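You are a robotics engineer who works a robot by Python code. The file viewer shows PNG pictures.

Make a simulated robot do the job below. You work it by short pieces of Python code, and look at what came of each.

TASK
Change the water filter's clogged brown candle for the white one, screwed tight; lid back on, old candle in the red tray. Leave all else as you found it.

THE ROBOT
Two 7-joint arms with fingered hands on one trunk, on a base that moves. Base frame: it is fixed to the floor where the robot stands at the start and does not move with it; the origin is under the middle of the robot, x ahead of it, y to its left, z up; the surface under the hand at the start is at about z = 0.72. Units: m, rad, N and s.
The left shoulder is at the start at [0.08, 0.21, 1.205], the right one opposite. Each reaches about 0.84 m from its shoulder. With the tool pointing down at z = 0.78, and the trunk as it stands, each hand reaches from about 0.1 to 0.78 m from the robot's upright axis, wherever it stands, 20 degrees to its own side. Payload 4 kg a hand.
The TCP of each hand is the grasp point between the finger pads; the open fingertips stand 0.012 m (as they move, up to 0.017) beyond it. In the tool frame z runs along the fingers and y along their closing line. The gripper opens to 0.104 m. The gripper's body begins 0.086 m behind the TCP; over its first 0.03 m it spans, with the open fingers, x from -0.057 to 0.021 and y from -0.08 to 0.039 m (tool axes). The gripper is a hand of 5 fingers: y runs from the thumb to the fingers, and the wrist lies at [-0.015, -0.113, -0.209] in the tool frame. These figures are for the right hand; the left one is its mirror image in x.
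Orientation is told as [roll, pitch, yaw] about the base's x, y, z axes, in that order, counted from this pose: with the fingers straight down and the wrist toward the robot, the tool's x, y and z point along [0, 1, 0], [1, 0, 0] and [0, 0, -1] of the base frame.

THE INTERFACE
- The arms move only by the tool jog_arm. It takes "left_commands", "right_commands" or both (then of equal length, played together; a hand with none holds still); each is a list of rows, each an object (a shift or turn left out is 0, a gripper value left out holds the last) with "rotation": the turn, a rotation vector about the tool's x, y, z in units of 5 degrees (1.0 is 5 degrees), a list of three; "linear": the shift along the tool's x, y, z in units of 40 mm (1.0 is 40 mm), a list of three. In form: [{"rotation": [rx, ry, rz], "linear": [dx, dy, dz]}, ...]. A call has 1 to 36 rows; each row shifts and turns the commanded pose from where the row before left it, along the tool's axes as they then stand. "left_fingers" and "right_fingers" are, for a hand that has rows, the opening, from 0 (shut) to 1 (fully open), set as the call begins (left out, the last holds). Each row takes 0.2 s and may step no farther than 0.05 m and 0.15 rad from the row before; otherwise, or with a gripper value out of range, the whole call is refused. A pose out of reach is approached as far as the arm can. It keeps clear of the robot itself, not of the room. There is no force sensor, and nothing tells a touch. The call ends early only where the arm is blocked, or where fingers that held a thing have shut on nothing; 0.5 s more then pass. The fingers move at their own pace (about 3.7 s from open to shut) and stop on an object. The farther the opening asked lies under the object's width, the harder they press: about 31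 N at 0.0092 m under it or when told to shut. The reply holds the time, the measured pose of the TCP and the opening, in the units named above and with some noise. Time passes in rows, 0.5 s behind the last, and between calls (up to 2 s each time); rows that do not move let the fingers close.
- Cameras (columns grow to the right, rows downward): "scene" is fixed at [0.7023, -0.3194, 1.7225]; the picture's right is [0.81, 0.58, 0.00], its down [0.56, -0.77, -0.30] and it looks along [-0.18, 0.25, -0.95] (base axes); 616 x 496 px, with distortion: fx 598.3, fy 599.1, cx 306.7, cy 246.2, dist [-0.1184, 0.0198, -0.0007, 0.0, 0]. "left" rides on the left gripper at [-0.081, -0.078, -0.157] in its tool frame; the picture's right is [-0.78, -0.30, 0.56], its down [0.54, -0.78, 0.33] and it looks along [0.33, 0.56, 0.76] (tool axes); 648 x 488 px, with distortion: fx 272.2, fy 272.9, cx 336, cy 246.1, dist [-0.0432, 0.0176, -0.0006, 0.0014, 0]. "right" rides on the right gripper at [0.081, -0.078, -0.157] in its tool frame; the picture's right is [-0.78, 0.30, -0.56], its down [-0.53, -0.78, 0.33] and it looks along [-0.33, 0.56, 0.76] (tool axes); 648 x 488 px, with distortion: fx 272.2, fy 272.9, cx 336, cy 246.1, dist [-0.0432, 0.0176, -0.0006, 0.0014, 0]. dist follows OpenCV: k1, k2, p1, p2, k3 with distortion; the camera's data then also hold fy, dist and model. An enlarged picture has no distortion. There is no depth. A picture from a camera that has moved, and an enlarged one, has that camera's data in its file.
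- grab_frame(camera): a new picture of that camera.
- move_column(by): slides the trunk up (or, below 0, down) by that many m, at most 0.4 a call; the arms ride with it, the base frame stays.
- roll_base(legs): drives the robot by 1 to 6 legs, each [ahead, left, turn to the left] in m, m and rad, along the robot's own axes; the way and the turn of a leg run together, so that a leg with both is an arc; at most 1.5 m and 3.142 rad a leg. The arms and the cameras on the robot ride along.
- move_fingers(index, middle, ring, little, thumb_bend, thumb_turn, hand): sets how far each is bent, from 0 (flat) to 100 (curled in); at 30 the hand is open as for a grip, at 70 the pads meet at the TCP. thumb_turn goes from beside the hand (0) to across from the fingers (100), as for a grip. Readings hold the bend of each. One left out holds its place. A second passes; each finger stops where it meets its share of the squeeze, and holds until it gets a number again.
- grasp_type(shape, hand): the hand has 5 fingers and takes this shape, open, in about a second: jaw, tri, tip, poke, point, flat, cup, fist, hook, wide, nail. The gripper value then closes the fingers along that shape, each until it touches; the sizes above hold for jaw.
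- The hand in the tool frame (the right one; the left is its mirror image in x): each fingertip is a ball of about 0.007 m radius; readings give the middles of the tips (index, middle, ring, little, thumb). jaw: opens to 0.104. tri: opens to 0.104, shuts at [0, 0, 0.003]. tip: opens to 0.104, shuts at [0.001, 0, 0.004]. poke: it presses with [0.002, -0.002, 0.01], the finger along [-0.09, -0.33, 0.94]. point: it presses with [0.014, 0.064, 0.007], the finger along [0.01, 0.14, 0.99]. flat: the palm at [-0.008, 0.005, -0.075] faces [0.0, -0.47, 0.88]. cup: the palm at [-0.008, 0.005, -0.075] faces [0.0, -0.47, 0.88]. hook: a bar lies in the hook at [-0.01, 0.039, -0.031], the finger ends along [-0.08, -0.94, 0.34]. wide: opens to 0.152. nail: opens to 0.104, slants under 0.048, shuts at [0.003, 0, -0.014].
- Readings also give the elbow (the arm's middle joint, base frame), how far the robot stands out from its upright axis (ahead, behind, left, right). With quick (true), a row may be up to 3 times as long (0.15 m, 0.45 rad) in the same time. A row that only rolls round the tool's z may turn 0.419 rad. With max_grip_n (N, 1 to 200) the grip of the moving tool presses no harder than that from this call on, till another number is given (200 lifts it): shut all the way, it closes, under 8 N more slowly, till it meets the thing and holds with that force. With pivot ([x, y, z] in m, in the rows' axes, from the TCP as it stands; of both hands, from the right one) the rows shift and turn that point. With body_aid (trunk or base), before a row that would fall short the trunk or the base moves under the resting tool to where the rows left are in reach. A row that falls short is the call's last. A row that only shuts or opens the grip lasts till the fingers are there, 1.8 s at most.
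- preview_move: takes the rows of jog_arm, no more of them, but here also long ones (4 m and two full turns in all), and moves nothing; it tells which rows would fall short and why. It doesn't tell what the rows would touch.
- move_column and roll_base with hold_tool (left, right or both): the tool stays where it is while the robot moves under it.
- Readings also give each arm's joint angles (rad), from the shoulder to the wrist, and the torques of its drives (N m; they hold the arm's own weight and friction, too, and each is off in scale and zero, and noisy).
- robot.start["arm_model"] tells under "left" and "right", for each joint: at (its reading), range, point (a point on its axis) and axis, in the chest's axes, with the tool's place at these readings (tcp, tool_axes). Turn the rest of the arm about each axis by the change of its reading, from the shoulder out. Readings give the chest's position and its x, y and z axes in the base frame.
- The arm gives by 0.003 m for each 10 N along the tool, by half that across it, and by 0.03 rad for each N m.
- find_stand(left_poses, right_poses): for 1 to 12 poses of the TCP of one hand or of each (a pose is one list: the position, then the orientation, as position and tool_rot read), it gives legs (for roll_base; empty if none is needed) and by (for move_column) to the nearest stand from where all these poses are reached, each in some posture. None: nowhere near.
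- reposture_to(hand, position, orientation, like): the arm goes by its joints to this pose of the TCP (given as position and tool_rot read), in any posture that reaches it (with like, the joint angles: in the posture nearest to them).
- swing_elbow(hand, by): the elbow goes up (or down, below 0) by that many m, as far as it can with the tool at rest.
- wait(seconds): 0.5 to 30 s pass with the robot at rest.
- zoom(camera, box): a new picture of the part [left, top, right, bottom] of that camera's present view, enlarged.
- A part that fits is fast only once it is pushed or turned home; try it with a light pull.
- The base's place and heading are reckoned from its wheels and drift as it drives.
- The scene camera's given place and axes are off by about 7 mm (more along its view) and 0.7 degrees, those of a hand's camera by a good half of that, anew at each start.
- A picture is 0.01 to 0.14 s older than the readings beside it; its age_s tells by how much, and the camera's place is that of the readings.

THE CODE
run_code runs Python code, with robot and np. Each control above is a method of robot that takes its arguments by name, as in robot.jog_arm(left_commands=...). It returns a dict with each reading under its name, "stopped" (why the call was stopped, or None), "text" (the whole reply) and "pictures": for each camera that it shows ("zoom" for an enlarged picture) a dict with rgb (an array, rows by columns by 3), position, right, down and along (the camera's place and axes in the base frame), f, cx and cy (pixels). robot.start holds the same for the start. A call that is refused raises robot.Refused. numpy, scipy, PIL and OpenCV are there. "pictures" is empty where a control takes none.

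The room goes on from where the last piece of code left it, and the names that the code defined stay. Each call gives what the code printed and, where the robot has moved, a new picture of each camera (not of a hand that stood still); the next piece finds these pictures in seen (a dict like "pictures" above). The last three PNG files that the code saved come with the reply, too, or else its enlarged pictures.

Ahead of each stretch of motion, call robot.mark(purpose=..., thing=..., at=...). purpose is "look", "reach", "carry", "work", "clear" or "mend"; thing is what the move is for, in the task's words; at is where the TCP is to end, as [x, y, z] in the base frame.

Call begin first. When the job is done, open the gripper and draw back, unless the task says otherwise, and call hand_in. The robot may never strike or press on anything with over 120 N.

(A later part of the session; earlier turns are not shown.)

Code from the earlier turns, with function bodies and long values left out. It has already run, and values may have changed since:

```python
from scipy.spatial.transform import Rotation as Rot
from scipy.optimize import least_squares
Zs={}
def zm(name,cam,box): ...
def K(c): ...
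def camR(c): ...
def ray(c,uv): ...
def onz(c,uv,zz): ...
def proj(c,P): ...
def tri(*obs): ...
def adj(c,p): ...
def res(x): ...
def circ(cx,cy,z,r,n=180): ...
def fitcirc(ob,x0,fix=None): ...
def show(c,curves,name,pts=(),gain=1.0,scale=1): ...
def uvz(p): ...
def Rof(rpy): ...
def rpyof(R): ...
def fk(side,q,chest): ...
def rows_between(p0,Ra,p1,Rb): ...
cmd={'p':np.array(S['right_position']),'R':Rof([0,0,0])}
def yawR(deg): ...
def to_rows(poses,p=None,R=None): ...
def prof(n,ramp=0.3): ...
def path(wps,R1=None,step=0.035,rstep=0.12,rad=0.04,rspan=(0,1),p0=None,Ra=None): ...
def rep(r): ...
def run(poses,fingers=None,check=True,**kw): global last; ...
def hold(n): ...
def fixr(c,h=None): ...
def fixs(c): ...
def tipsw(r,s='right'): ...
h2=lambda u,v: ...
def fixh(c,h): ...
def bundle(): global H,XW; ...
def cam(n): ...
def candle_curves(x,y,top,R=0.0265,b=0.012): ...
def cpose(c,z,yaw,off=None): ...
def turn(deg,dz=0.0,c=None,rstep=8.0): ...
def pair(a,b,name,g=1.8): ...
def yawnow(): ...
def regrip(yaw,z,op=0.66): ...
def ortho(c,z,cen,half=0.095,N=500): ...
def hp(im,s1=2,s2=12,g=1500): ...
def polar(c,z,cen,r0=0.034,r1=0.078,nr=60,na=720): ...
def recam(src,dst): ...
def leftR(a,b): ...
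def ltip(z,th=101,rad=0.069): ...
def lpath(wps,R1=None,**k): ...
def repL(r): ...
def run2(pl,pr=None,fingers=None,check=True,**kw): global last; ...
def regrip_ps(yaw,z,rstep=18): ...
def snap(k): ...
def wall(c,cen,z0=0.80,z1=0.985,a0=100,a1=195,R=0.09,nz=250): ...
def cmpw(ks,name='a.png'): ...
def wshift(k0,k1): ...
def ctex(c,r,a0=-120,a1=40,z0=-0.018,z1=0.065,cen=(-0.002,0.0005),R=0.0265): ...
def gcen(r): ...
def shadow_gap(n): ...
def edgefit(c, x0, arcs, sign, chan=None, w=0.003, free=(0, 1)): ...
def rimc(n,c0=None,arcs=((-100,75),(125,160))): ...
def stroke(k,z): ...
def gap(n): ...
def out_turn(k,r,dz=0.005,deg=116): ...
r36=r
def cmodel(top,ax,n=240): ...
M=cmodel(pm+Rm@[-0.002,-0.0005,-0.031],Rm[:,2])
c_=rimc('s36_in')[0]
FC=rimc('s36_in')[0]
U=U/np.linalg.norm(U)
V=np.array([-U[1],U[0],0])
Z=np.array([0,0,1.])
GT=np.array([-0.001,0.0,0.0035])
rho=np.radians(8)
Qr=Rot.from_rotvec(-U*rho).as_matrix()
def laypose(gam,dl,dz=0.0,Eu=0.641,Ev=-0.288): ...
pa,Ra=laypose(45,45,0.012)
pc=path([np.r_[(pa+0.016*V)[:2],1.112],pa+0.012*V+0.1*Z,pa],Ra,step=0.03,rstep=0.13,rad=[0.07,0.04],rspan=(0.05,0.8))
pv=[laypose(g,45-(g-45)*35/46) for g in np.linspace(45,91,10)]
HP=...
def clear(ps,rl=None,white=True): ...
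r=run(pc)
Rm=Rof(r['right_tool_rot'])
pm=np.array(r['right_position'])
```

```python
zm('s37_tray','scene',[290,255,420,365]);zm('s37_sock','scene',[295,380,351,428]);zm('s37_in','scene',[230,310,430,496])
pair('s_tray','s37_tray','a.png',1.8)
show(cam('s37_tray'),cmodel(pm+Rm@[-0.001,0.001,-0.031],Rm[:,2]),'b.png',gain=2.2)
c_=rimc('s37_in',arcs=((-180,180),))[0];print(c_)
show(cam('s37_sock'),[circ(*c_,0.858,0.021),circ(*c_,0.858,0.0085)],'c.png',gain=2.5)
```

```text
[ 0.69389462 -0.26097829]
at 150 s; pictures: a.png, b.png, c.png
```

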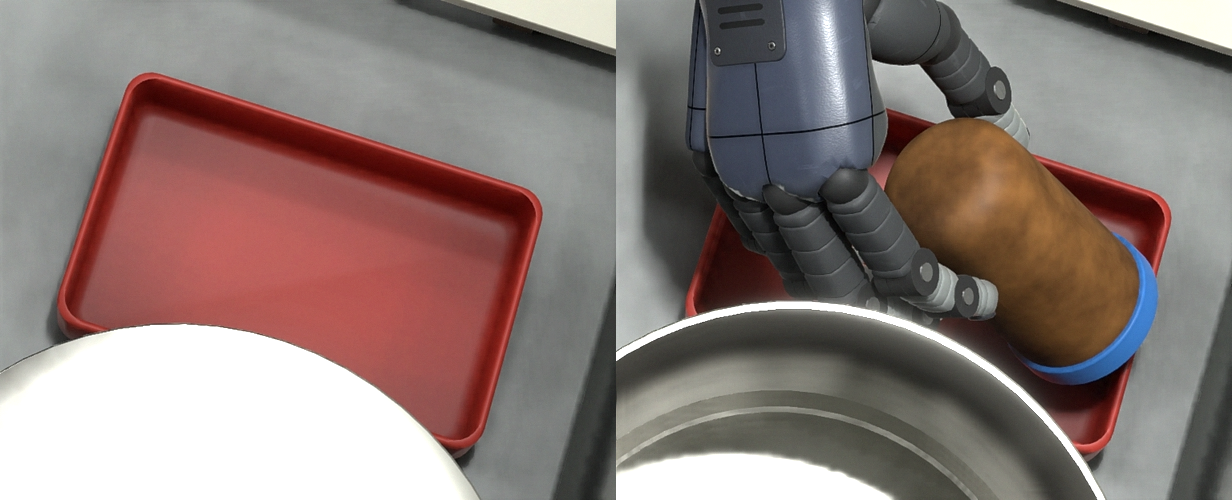

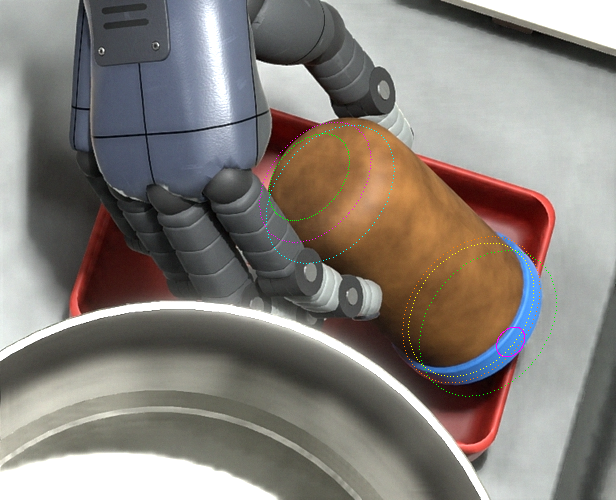

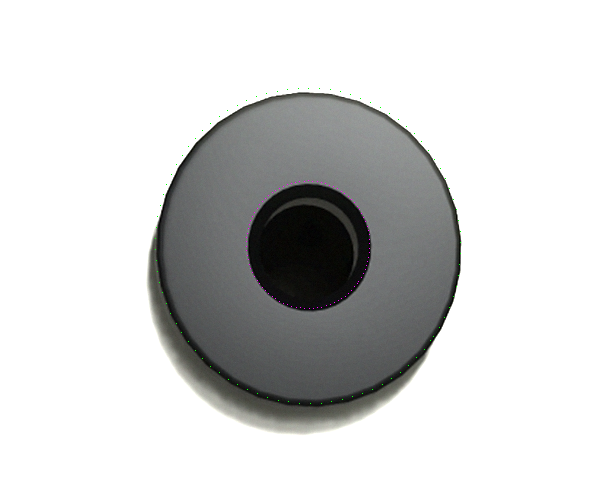

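```python
p1,R1=laypose(45,45,-0.001,Eu=0.636)
r=run(path([cmd['p']-0.004*U-0.003*Z,p1],R1,step=0.006,rad=0.003),check=False)
def lp(g): return laypose(g,45-(g-45)*35/46,-0.001,Eu=0.636+0.008*(g-45)/46)
r=run(hold(2)+[lp(g) for g in (48,52,57,62,66,69)],fingers=0.0,max_grip_n=9)
zm('s38_tray','scene',[290,255,420,365]);zm('l38_t','left',[335,195,475,330])
show(cam('s38_tray'),[],'a.png',gain=2);show(cam('l38_t'),[],'b.png',gain=2.2)
```

```text
t 151.0 stopped None pos [ 0.6585 -0.093   0.8017] rot [ 44.6  -7.8 -72.8] open 0.0385
  err mm [ 1.1 -0.3  2.1] deg [0.02 0.45 0.08] elbow [0.3175, -0.2554, 1.0257] chest [0.0048, 0.0008, 1.2048]
  q [0.105, 0.932, -1.613, 0.949, -0.066, -1.363, 2.817] tau [0.03, 16.09, 3.33, 2.85, -1.63, -0.58, -0.05]
  bend [53.0, 54.0, 59.0, 59.0, 55.0, 100.0] tips [[0.0055, 0.0286, 0.0039], [-0.0115, 0.0282, 0.0038], [-0.0265, 0.0214, 0.001], [-0.0425, 0.0233, -0.0114], [0.0006, -0.0312, 0.003]]
t 153.1 stopped None pos [ 0.6367 -0.1012  0.7824] rot [ 27.1  -8.1 -73.1] open 0.0433
  err mm [-0.5  0.6  2. ] deg [ 0.03 -0.37 -0.04] elbow [0.3271, -0.2352, 1.0332] chest [0.0046, -0.0002, 1.2046]
  q [0.031, 0.967, -1.501, 0.867, 0.15, -1.463, 2.522] tau [-0.38, 14.78, 2.68, 1.75, -0.71, -0.12, -0.27]
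  bend [53.0, 55.0, 59.0, 59.0, 55.0, 100.0] tips [[0.0057, 0.0294, 0.004], [-0.0111, 0.0272, 0.0047], [-0.0274, 0.0217, 0.0011], [-0.0425, 0.0233, -0.0114], [0.0012, -0.0333, 0.0025]]
at 153 s; pictures: scene, right, a.png, b.png
```

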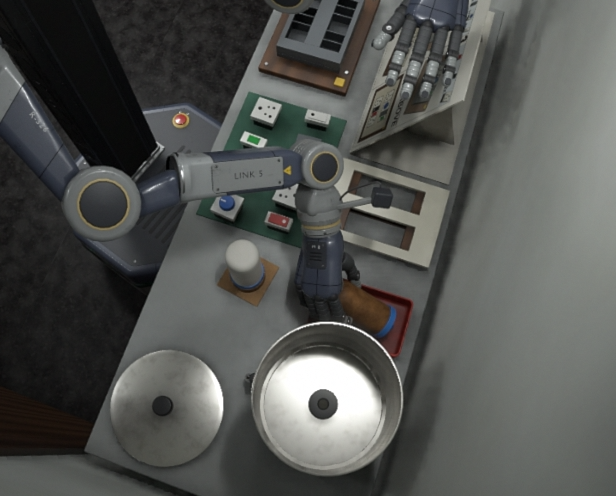

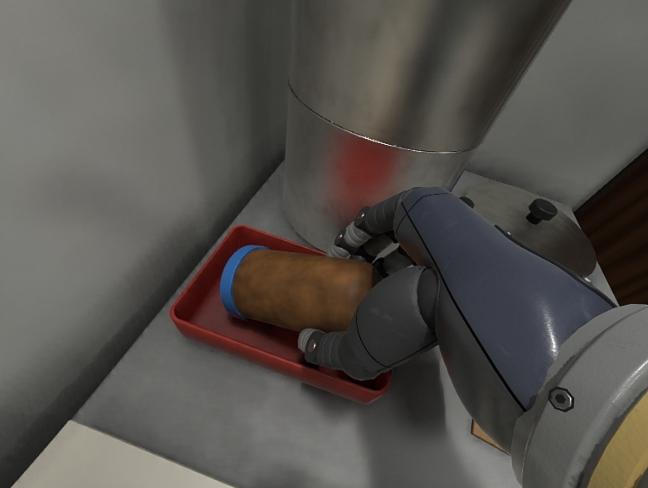

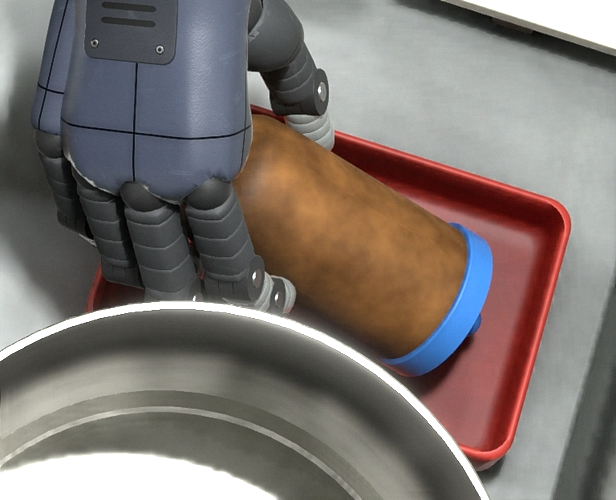

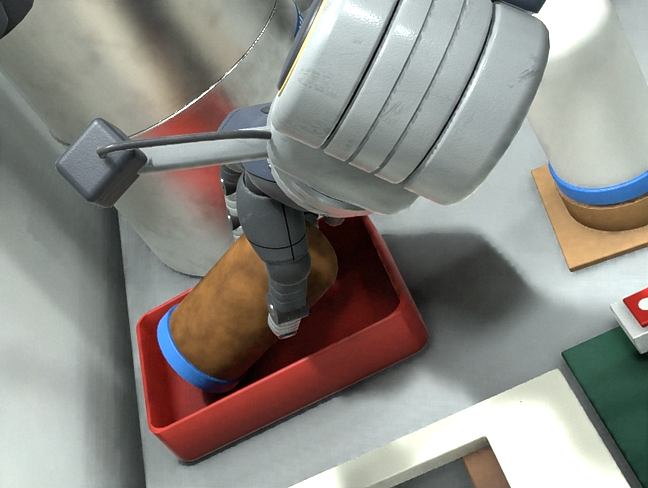

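```python
Zs['r38_full']=seen['right'];zm('r38_t','right',[160,215,400,410])
from scipy.spatial import ConvexHull
def body(top,ax,part):
    ax=ax/np.linalg.norm(ax);e1=np.cross(ax,[0.3,1,0.1]);e1/=np.linalg.norm(e1);e2=np.cross(ax,e1);t=np.linspace(0,2*np.pi,181)[:,None]
    pr={'b':[(0.012-0.012*np.sin(a),0.0145+0.012*np.cos(a)) for a in np.radians(np.arange(0,91,6))]+[(0.099,0.0265)],'c':[(0.0995,0.029),(0.110,0.029)]}[part]
    return np.vstack([top+ax*d+R*(np.cos(t)*e1+np.sin(t)*e2) for d,R in pr])
def fitcandle(ob,top0,ax0,w=(0.01,0.2)):
    ax0=np.array(ax0,float)/np.linalg.norm(ax0);e1=np.cross(ax0,[0.3,1,0.1]);e1/=np.linalg.norm(e1);e2=np.cross(ax0,e1)
    def un(x): a=ax0+x[3]*e1+x[4]*e2;return top0+x[:3],a/np.linalg.norm(a)
    def f(x):
        t,a=un(x);r=[]
        for c,part,pts in ob:
            eq=ConvexHull(proj(c,body(t,a,part))).equations
            r+=list((np.array(pts)@eq[:,:2].T+eq[:,2]).max(1))
        return np.r_[r,x[:3]/w[0],x[3:]/w[1]]
    s=least_squares(f,np.zeros(5),x_scale=[.001]*3+[.01]*2,loss='soft_l1');return un(s.x)+(s.fun,)
Rm=Rof(r['right_tool_rot']);pm=np.array(r['right_position'])
a0=Qr@(np.sin(1.15)*U-np.cos(1.15)*Z)
ob=[(cam('s38_tray'),'b',[(270,115),(400,188),(450,222),(330,327),(380,356)]),(cam('s38_tray'),'c',[(493,262),(475,232),(416,376),(462,345)]),
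    (cam('r38_full'),'b',[(300,254),(280,326),(355,261)]),(cam('r38_full'),'c',[(220,287),(253,245),(238,318),(230,259)]),
    (cam('l38_t'),'b',[(200,284),(235,243),(255,362),(337,262)]),(cam('l38_t'),'c',[(157,335),(215,393),(178,372)])]
top,ax,fun=fitcandle(ob,pm+Rm@GT-0.0345*a0,a0);print(np.round(fun,1))
print('top',uvz(top),'collar',uvz(top+0.11*ax),'gamma',np.degrees(np.arccos(-ax[2])),'G',uvz(pm+Rm@GT),'G along',(pm+Rm@GT-top)@ax,'off',uvz((pm+Rm@GT-top)-((pm+Rm@GT-top)@ax)*ax))
print([uvz(onz(cam('s38_tray'),p,0.748))[:2] for p in [(577,204),(506,465),(86,308)]],[uvz(onz(cam('r38_full'),p,0.748))[:2] for p in [(168,315),(237,224),(384,399)]])
show(cam('r38_t'),cmodel(top,ax),'a.png',gain=2,scale=2)
```

```text
[-0.2  5.8  3.1  2.2  1.9  0.3  0.9  0.2  1.6 -1.3  1.6 -3.1 -2.4  0.2
  0.6 -3.   0.2 -0.  -1.  -3.6 -0.4 -4.2 -5.  -0.2  0.4  0.6 -0.2  0.3]
top [ 0.547 -0.278  0.799] collar [ 0.644 -0.288  0.748] gamma 62.56850402406037 G [ 0.58  -0.284  0.779] G along 0.03855598697845973 off [-0.001 -0.002 -0.002]
[array([ 0.682, -0.236]), array([ 0.683, -0.337]), array([ 0.522, -0.331])] [array([ 0.681, -0.241]), array([ 0.682, -0.34 ]), array([ 0.52, -0.24])]
at 153 s; pictures: a.png
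```

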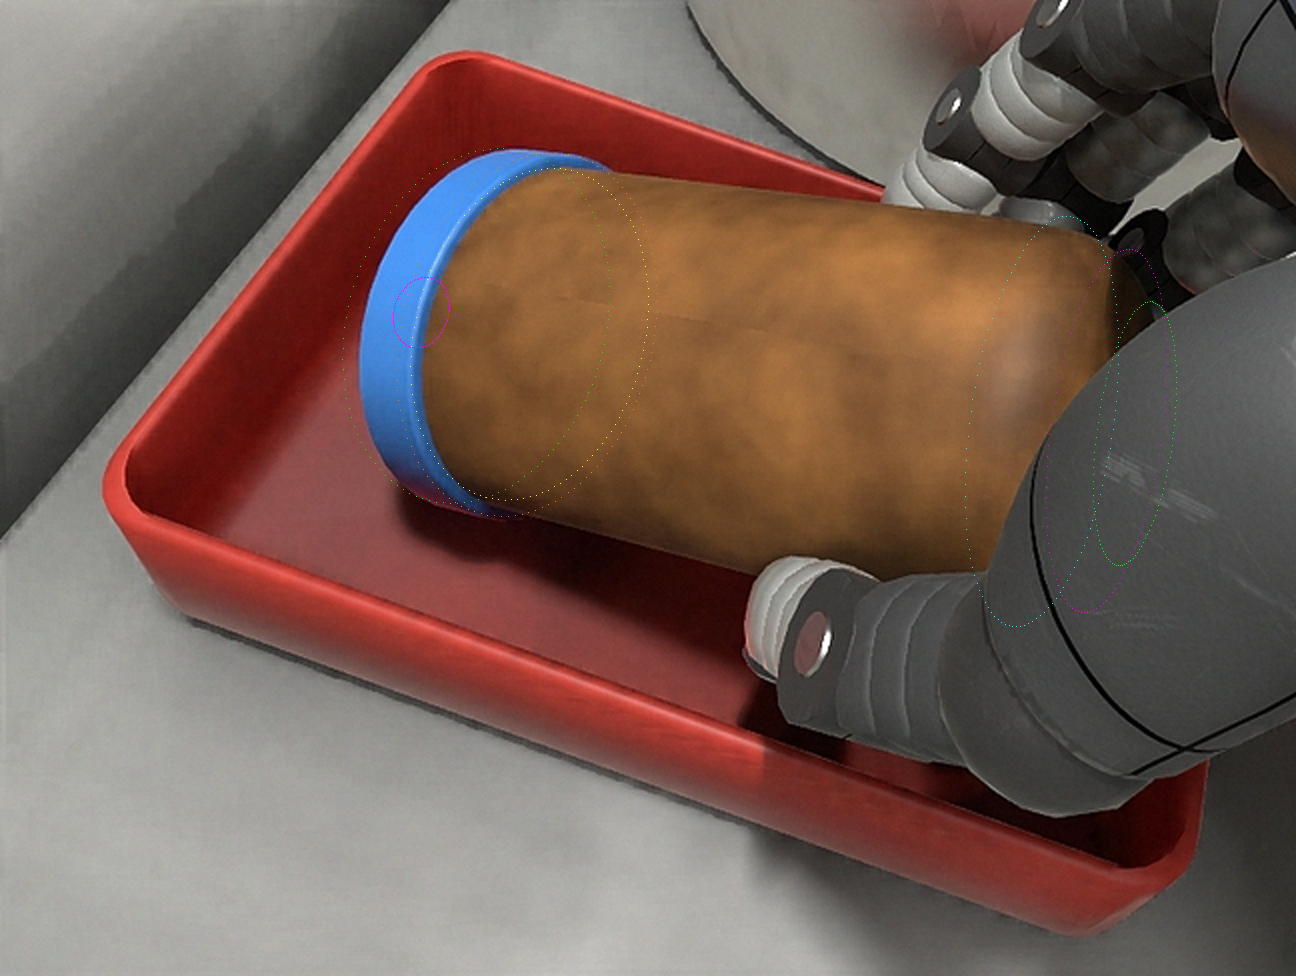

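```python
def gpose(u,z,dl,v0=-0.2875):
    G=u*U+(v0+(z-0.75)*np.tan(rho))*V+z*Z;R=laypose(45,dl)[1];return G-R@GT,R
ps=[gpose(0.582,0.782,26.7),gpose(0.588,0.784,26.7),gpose(0.593,0.781,26.7)]
for g,dl in zip((64,69,74,79,83,87,89.5,91),(26,23.5,21,18,15.5,13,11,10)):
    a=np.radians(g);ps.append(gpose(0.644+0.002*(g-63)/28+0.029*np.cos(a)-0.0725*np.sin(a),0.7205+0.029*np.sin(a)+0.0725*np.cos(a),dl))
r=run(ps)
zm('r39_t','right',[160,195,400,410]);zm('l39_t','left',[335,195,475,330])
show(cam('r39_t'),[],'a.png',gain=2);show(cam('l39_t'),[],'b.png',gain=2.2)
```

```text
t 155.6 stopped None pos [ 0.6332 -0.1068  0.7541] rot [ 10.3  -7.7 -72.9] open 0.0444
  err mm [ 0.8 -0.2  2.3] deg [ 0.33 -0.16  0.06] elbow [0.3357, -0.1807, 1.0492] chest [0.0046, 0.0001, 1.2044]
  q [-0.188, 1.038, -1.395, 0.469, 0.375, -1.429, 2.236] tau [-0.15, 15.32, 1.34, 1.3, -0.45, -0.26, -0.16]
  bend [54.0, 56.0, 57.0, 59.0, 53.0, 100.0] tips [[0.0062, 0.0281, 0.0031], [-0.0097, 0.026, 0.0025], [-0.0272, 0.0239, 0.0013], [-0.0425, 0.0233, -0.0114], [0.0005, -0.0339, 0.0029]]
at 156 s; pictures: scene, right, a.png, b.png
```

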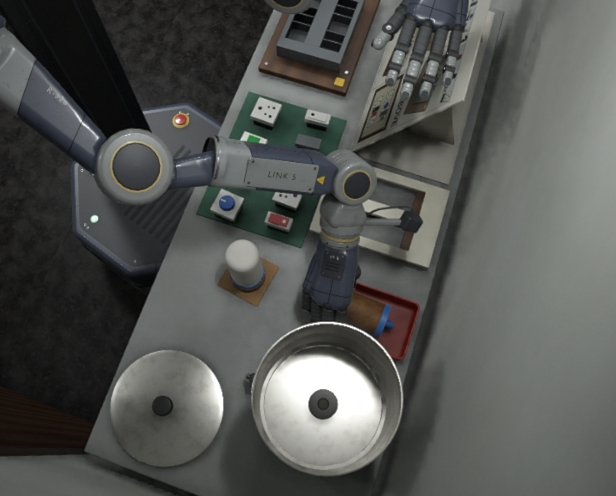

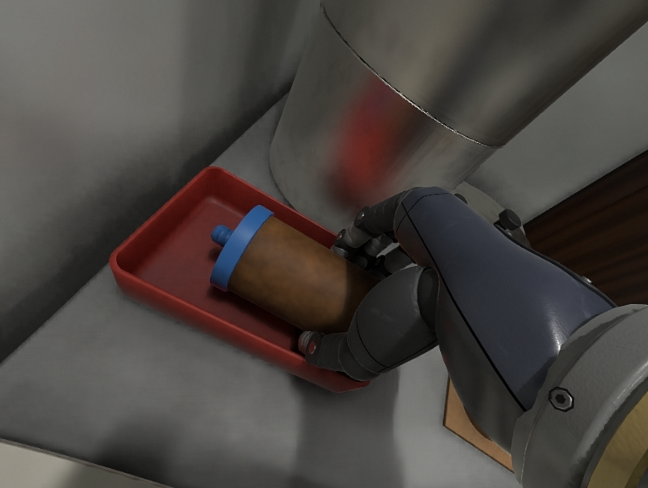

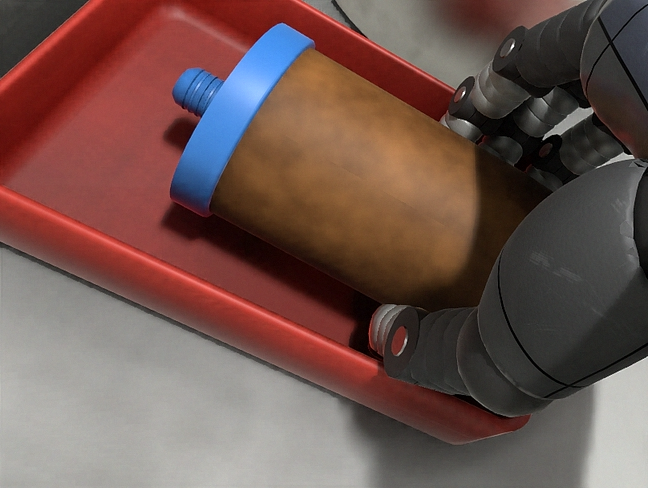

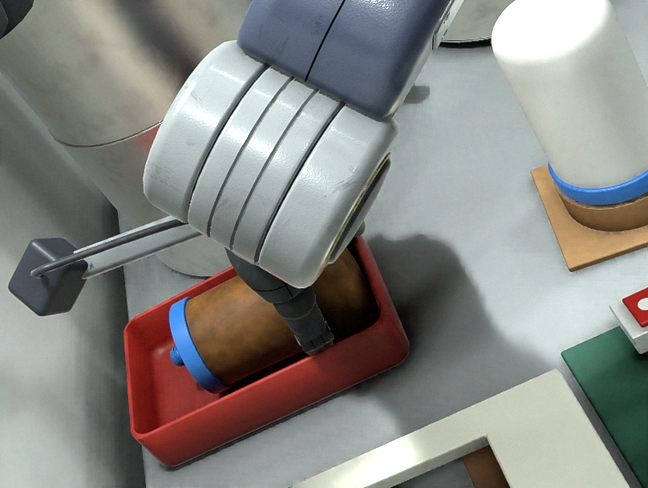

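```python
zm('s39_tray','scene',[290,255,420,365])
Rm=Rof(r['right_tool_rot']);pm=np.array(r['right_position'])
ob=[(cam('r39_t'),'b',[(320,53),(440,119),(215,217),(370,299)]),(cam('r39_t'),'c',[(280,24),(170,190),(205,216),(313,42),(215,88)]),
    (cam('l39_t'),'b',[(210,287),(260,370),(345,252),(374,295)]),(cam('l39_t'),'c',[(169,315),(212,392),(185,365)])]
top,ax,fun=fitcandle(ob,pm+Rm@GT-0.038*U,U);print(np.round(fun,1))
print('top',uvz(top),'collar',uvz(top+0.11*ax),'gamma',np.degrees(np.arccos(-ax[2])),'G',uvz(pm+Rm@GT))
Zs['r39_full']=seen['right']
print([uvz(onz(cam('r39_full'),p,0.748))[:2] for p in [(107,260),(213,163),(372,386)]]);print([uvz(p) for p in tipsw(r)])
show(cam('s39_tray'),cmodel(top,ax),'a.png',gain=2);show(cam('r39_t'),cmodel(top,ax),'b.png',gain=2,scale=2)
```

```text
[  0.8   1.4   2.9   1.2   0.3   0.2  -3.2  -1.8  -0.6   1.1   2.1 -14.2
  -4.1  -2.1  -0.9  -2.4  -0.6   1.1   1.7  -0.5   0.6]
top [ 0.533 -0.276  0.767] collar [ 0.641 -0.288  0.755] gamma 83.25533815308782 G [ 0.574 -0.288  0.751]
[array([ 0.695, -0.247]), array([ 0.692, -0.347]), array([ 0.527, -0.244])]
[array([ 0.581, -0.316,  0.756]), array([ 0.565, -0.314,  0.753]), array([ 0.548, -0.312,  0.751]), array([ 0.53 , -0.31 ,  0.761]), array([ 0.575, -0.254,  0.747])]
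at 156 s; pictures: a.png, b.png
```

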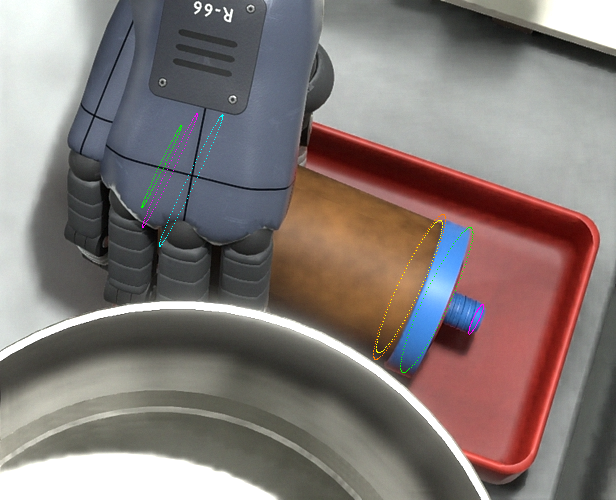

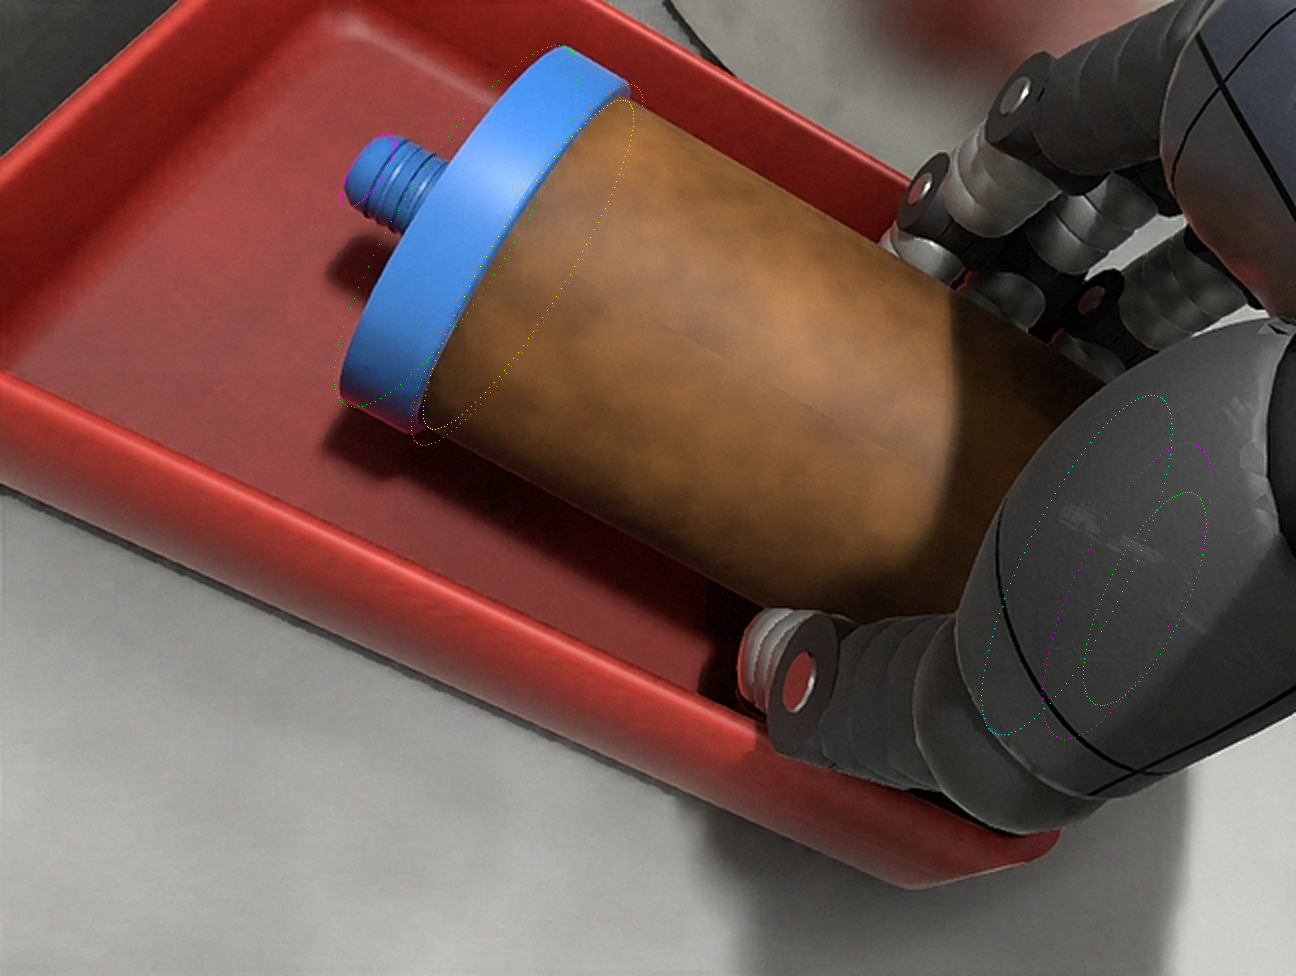

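```python
tg=cmd['p']-0.02*U-0.002*Z
robot.mark(purpose='mend',thing='slide the red tray back to its place',at=tg.tolist())
r=run(path([tg],step=0.008),check=False)
upv=Qr@Z
ps=hold(2)+path([cmd['p']+0.06*upv],step=0.02)
robot.mark(purpose='clear',thing='the old brown candle',at=ps[-1][0].tolist())
r=run(ps,fingers=0.62)
zm('r40_t','right',[140,215,400,420])
show(cam('r40_t'),[],'a.png',gain=2)
```

```text
t 156.6 stopped None pos [ 0.6136 -0.1123  0.7514] rot [ 10.3  -7.8 -73.1] open 0.0444
  err mm [0.3 0.2 1.6] deg [ 0.22 -0.2  -0.06] elbow [0.3342, -0.2053, 1.0377] chest [0.0049, 0.0, 1.2044]
  q [-0.096, 0.997, -1.421, 0.639, 0.335, -1.504, 2.279] tau [0.27, 13.88, 1.29, 1.35, -0.5, -0.73, -0.23]
  bend [54.0, 56.0, 57.0, 59.0, 53.0, 100.0] tips [[0.0062, 0.0281, 0.0031], [-0.0097, 0.026, 0.0025], [-0.0272, 0.0239, 0.0013], [-0.0425, 0.0233, -0.0114], [0.0005, -0.0339, 0.0029]]
t 160.1 stopped None pos [ 0.6122 -0.1043  0.8091] rot [ 10.   -7.8 -73. ] open 0.0661
  err mm [ 1.4  0.2 -0.1] deg [ 0.14  0.07 -0.04] elbow [0.3421, -0.2181, 1.0551] chest [0.005, -0.0001, 1.2047]
  q [-0.031, 1.07, -1.422, 0.817, 0.367, -1.663, 2.246] tau [-0.35, 15.06, 2.39, 1.92, -0.89, -0.37, -0.15]
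  bend [46.0, 46.0, 45.0, 45.0, 44.0, 99.0] tips [[0.0066, 0.0386, 0.0037], [-0.0106, 0.0381, 0.0044], [-0.0266, 0.0402, 0.0002], [-0.0419, 0.0416, -0.0127], [-0.0001, -0.0396, 0.0024]]
at 160 s; pictures: scene, right, a.png
```

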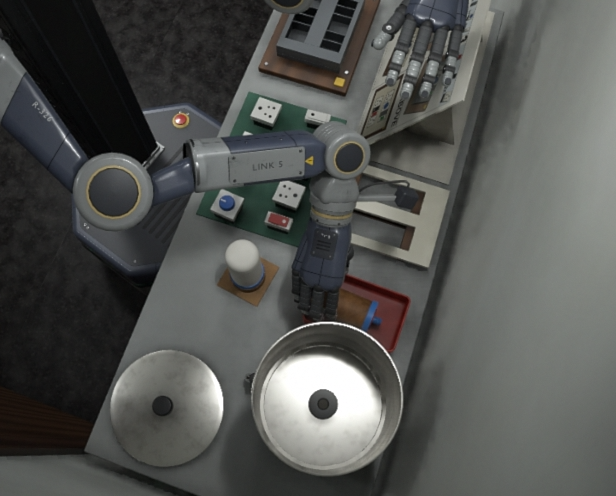

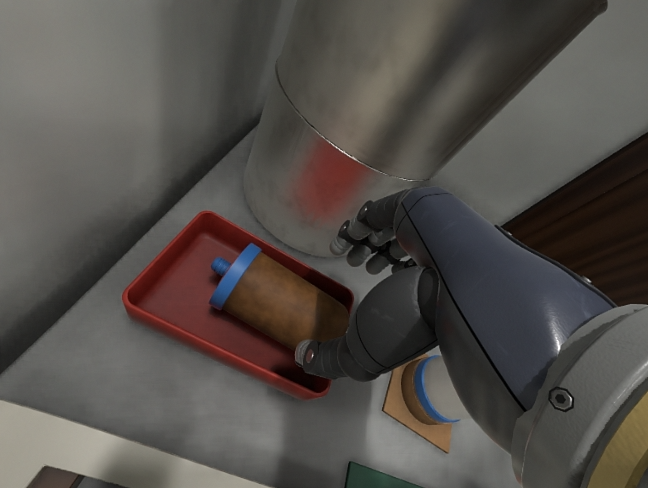

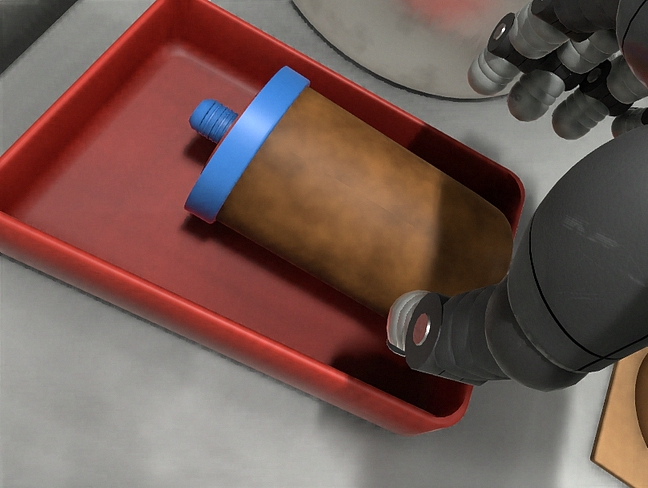

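```python
Zs['r40_full']=seen['right'];zm('l40_t','left',[345,235,455,325]);zm('s40_tray','scene',[290,255,420,365])
ob=[(cam('r40_t'),'b',[(312,88),(400,146),(480,199),(222,222),(300,265),(385,313),(513,245),(503,218)]),(cam('r40_t'),'c',[(287,66),(185,207),(211,222),(309,81),(232,124)])]
top,ax,fun=fitcandle(ob,0.515*U-0.28*V+0.755*Z,U);print(np.round(fun,1))
print('top',uvz(top),'collar',uvz(top+0.11*ax),'gamma',np.degrees(np.arccos(-ax[2])))
print([uvz(onz(cam('r40_full'),p,0.748))[:2] for p in [(119,296),(206,207),(358,293),(326,397)]])
show(cam('l40_t'),[],'a.png',gain=2.6);show(cam('s40_tray'),cmodel(top,ax),'b.png',gain=2)
```

```text
[ 0.4  0.5  0.4  0.4 -0.   0.5  0.2 -0.6 -2.4 -3.1  0.4 -0.1  0.3  0.3
 -0.4 -1.6  0.9  0. ]
top [ 0.517 -0.285  0.739] collar [ 0.625 -0.287  0.758] gamma 99.5904175500925
[array([ 0.678, -0.24 ]), array([ 0.674, -0.339]), array([ 0.508, -0.333]), array([ 0.515, -0.232])]
at 160 s; pictures: a.png, b.png
```

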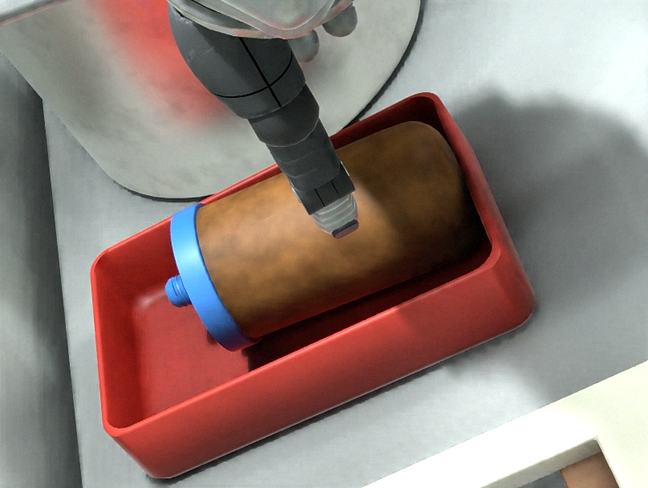

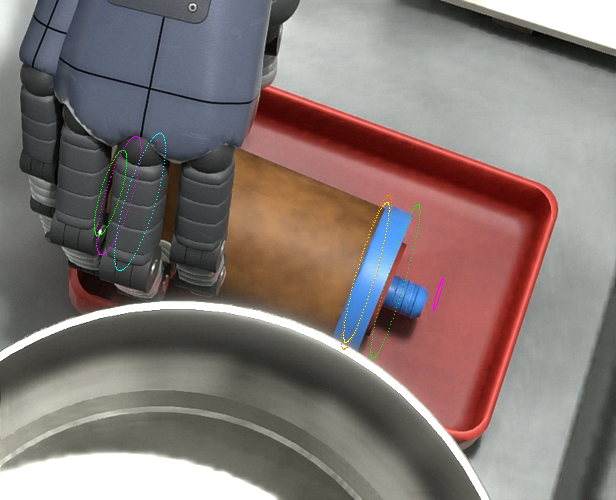

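```python
WC=np.array([0.4641,-0.1502]);cmd['p']=cmd['p']+[0.0004,0,0]
p1,R1=cpose(WC,0.875,0)
ps=path([cmd['p']+0.1*Z+0.008*V-0.01*U,np.r_[p1[:2],0.912],p1],R1,step=0.03,rstep=0.135,rad=[0.05,0.03],rspan=(0.12,0.95))
print(len(ps),clear(ps))
robot.mark(purpose='reach',thing='the white candle',at=[*p1[:2],0.817])
r=run(ps,fingers=0.72);r41=r
zm('r41_c','right',[215,245,375,385]);zm('s41_in','scene',[230,310,430,496]);zm('s41_sock','scene',[295,380,351,428])
show(cam('r41_c'),cmodel(np.r_[WC,0.848],-Z),'a.png',gain=1.3,scale=2)
```

```text
15 {'wrist': array([0.167, 0.144, 0.021, 0.142]), 'cuff': array([0.137, 0.11 , 0.104, 0.157]), 'heel': array([0.126, 0.082, 0.173, 0.196]), 'edge': array([0.079, 0.061, 0.234, 0.2  ]), 'lit': array([0.055, 0.065, 0.27 , 0.199]), 'midk': array([0.034, 0.064, 0.257, 0.161]), 'cam': array([0.164, 0.191, 0.017, 0.067]), 'collar': array([ 0.044, -0.055,  0.28 ,  0.116])}
t 163.6 stopped None pos [ 0.4634 -0.1488  0.8727] rot [ 0.1 -0.1  0.2] open 0.077
  err mm [-0.7 -0.1 -2.3] deg [ 0.11 -0.06  0.17] elbow [0.2352, -0.4456, 1.0975] chest [0.0033, 0.0, 1.2047]
  q [0.916, 1.18, -1.831, 1.976, 0.499, -1.25, 1.251] tau [-0.07, 9.77, 4.41, 2.37, -0.75, 0.22, -0.08]
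  bend [41.0, 41.0, 41.0, 42.0, 40.0, 99.0] tips [[0.0055, 0.0446, 0.0043], [-0.0106, 0.045, 0.0041], [-0.0281, 0.0447, -0.0005], [-0.0427, 0.0463, -0.0139], [0.0001, -0.0453, 0.0031]]
at 164 s; pictures: scene, right, a.png
```

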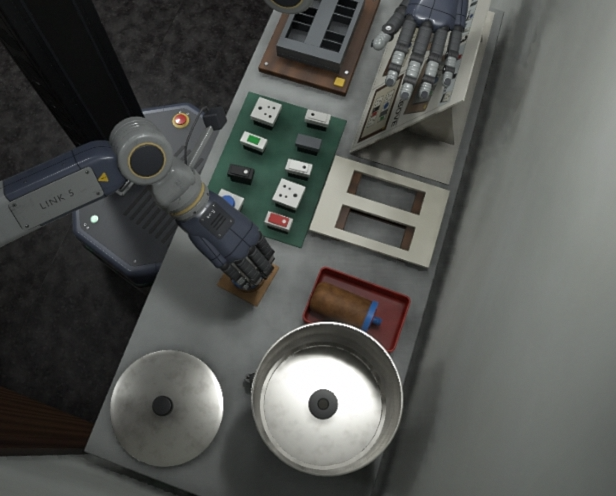

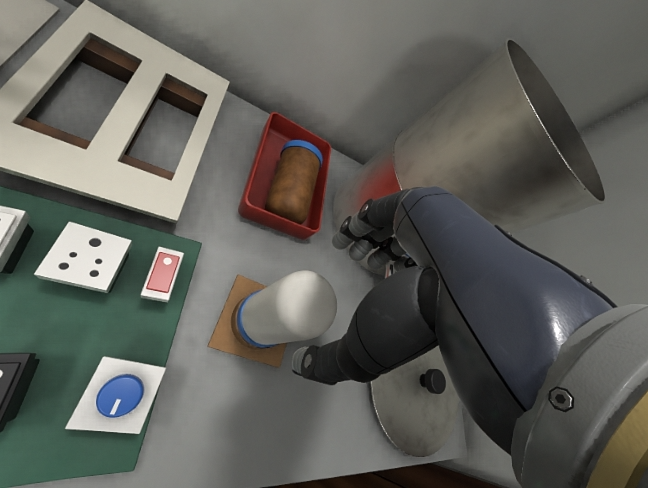

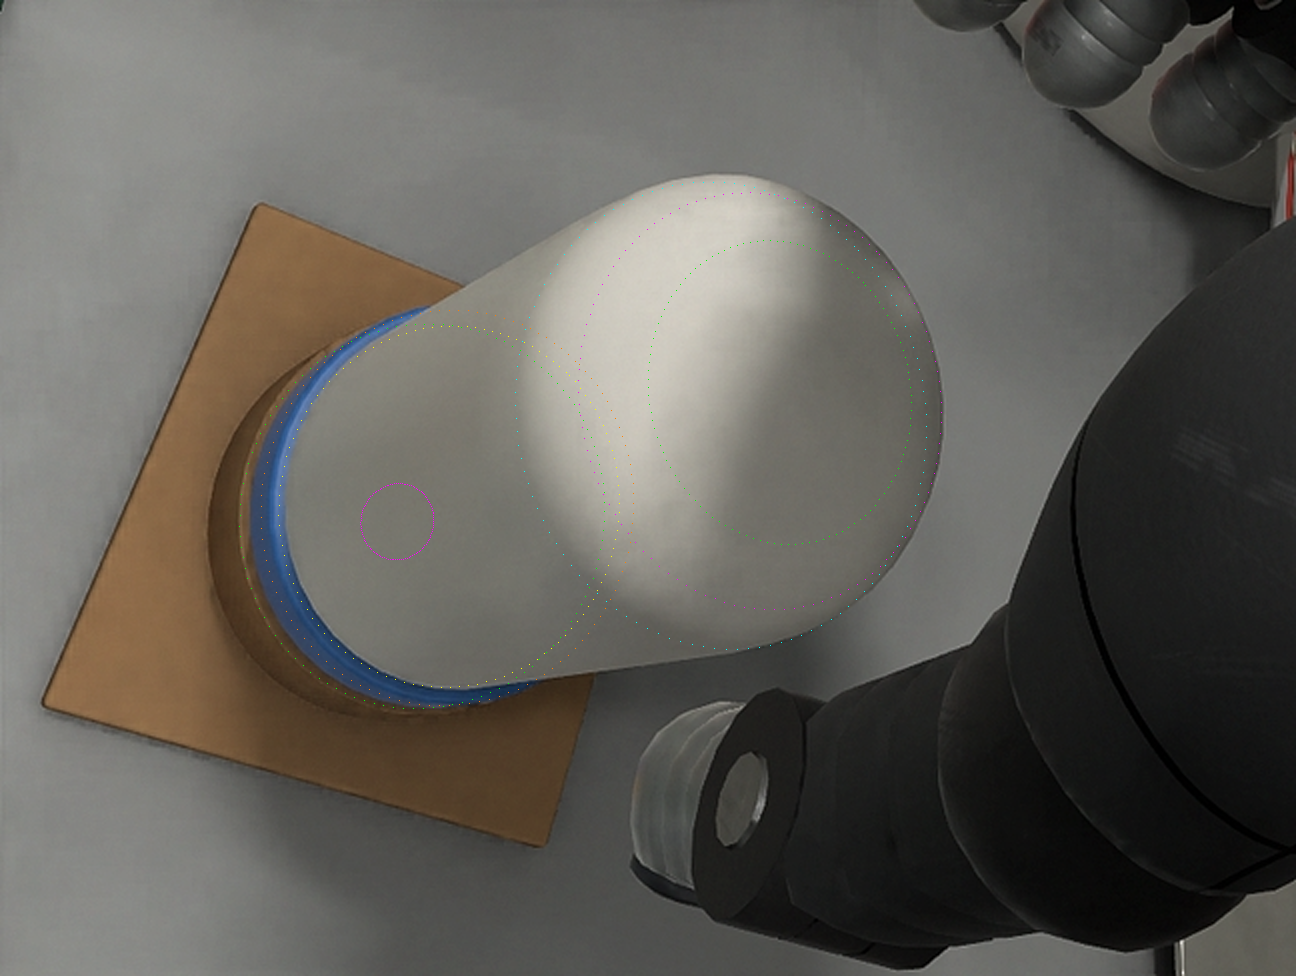

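```python
cmd['p']=cmd['p']+[-0.0003,0,-0.001]
r=run(path([cpose(WC+[0.0002,-0.0005],0.8178,0)[0]],step=0.02),check=False)
r=run(hold(1),fingers=0.0,max_grip_n=25,check=False);r42=r
zm('r42_c','right',[245,235,385,350])
pair('r36_c','r42_c','a.png',1.5)
```

```text
t 164.8 stopped None pos [ 0.4656 -0.1506  0.8201] rot [ 0.1 -0.1  0.1] open 0.077
  err mm [ 1.3 -1.4  2.3] deg [ 0.11 -0.06  0.06] elbow [0.2288, -0.4353, 1.0728] chest [0.0032, 0.0, 1.2048]
  q [0.927, 1.089, -1.955, 1.871, 0.358, -1.138, 1.292] tau [0.29, 9.11, 4.27, 2.86, -0.82, 0.31, -0.05]
  bend [41.0, 41.0, 41.0, 42.0, 40.0, 99.0] tips [[0.0055, 0.0446, 0.0043], [-0.0106, 0.045, 0.0041], [-0.0281, 0.0447, -0.0005], [-0.0427, 0.0463, -0.0139], [0.0001, -0.0453, 0.0031]]
t 166.9 stopped None pos [ 0.4652 -0.1504  0.8205] rot [ 0.1 -0.1  0.1] open 0.0397
  err mm [ 0.9 -1.2  2.7] deg [ 0.11 -0.06  0.06] elbow [0.2288, -0.4353, 1.0728] chest [0.003, 0.0001, 1.2048]
  q [0.927, 1.089, -1.955, 1.873, 0.36, -1.14, 1.292] tau [0.38, 10.01, 4.64, 2.27, -0.83, 0.21, -0.14]
  bend [52.0, 53.0, 59.0, 59.0, 55.0, 100.0] tips [[0.0062, 0.0298, 0.0041], [-0.0121, 0.0292, 0.0042], [-0.027, 0.0224, -0.0003], [-0.0433, 0.0243, -0.0124], [0.0, -0.0297, 0.0024]]
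at 167 s; pictures: scene, right, a.png
```

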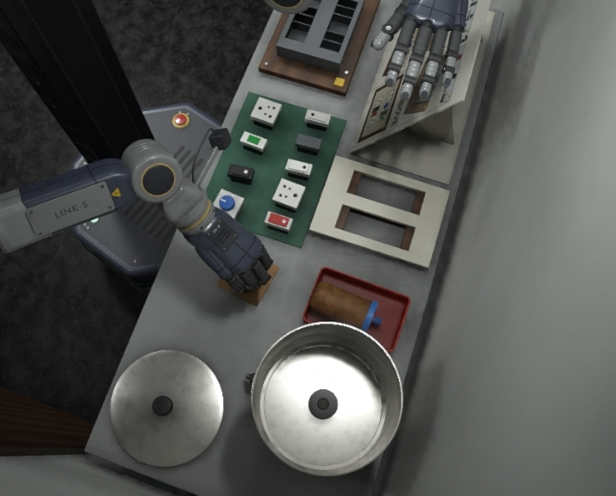

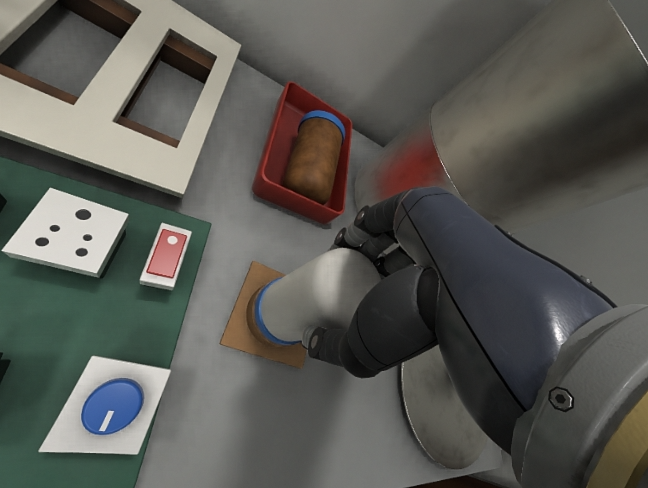

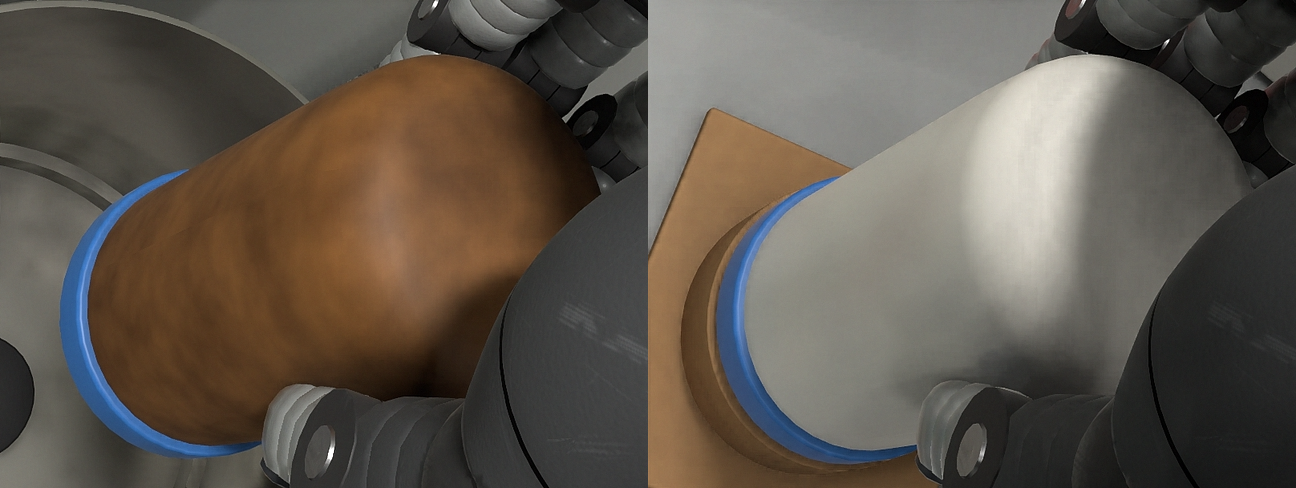

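```python
FC=rimc('s41_in',arcs=((-180,180),))[0];print(FC)
cmd['p']=cmd['p']+[0.0004,-0.0005,0.001]
robot.mark(purpose='carry',thing="the white candle, to the filter's socket",at=[*FC,0.944])
pt,Rt=cpose(FC,1.085,28)
up=[(cmd['p']+z*Z,cmd['R']) for z in (0.004,0.013,0.028)]
ps=path([np.r_[cmd['p'][:2]+[0.03,-0.015],1.125],np.r_[pt[:2],1.125],pt],Rt,step=0.04,rstep=0.13,rad=[0.09,0.03],p0=up[-1][0],Ra=up[-1][1])
print(len(ps),clear(ps)['collar'])
r=run(up+ps[1:]);r43=r
zm('r43_c','right',[245,235,385,350]);zm('r43_in','right',[160,230,400,410])
u,v=proj(fixh(robot.grab_frame(camera='left')['pictures']['left'],H[2]),[*FC,1.04])[0]
zm('l43_c','left',[int(u-55),int(v-50),int(u+55),int(v+50)])
pair('r42_c','r43_c','a.png',1.3);show(cam('r43_in'),[circ(*FC,0.858,0.0085),circ(*FC,0.989,0.091,600)],'b.png',gain=1.4,scale=2);show(cam('l43_c'),[],'c.png',gain=2)
```

```text
[ 0.69386387 -0.26100473]
17 [-0.009 -0.055  0.231  0.095]
t 172.1 stopped None pos [ 0.6923 -0.2597  1.0858] rot [ 0.   0.2 28.1] open 0.0391
  err mm [-0.9 -0.   0.8] deg [-0.11  0.2   0.13] elbow [0.316, -0.394, 1.2063] chest [0.0037, -0.0007, 1.2044]
  q [0.599, 1.593, -1.18, 0.81, 1.504, -1.251, -0.318] tau [0.2, 18.82, 4.81, 1.27, 0.4, 1.08, -0.05]
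  bend [52.0, 53.0, 59.0, 59.0, 55.0, 100.0] tips [[0.0062, 0.0298, 0.0041], [-0.0121, 0.0292, 0.0042], [-0.027, 0.0224, -0.0003], [-0.0432, 0.0239, -0.012], [0.0, -0.0297, 0.0024]]
at 172 s; pictures: scene, right, a.png, b.png, c.png
```

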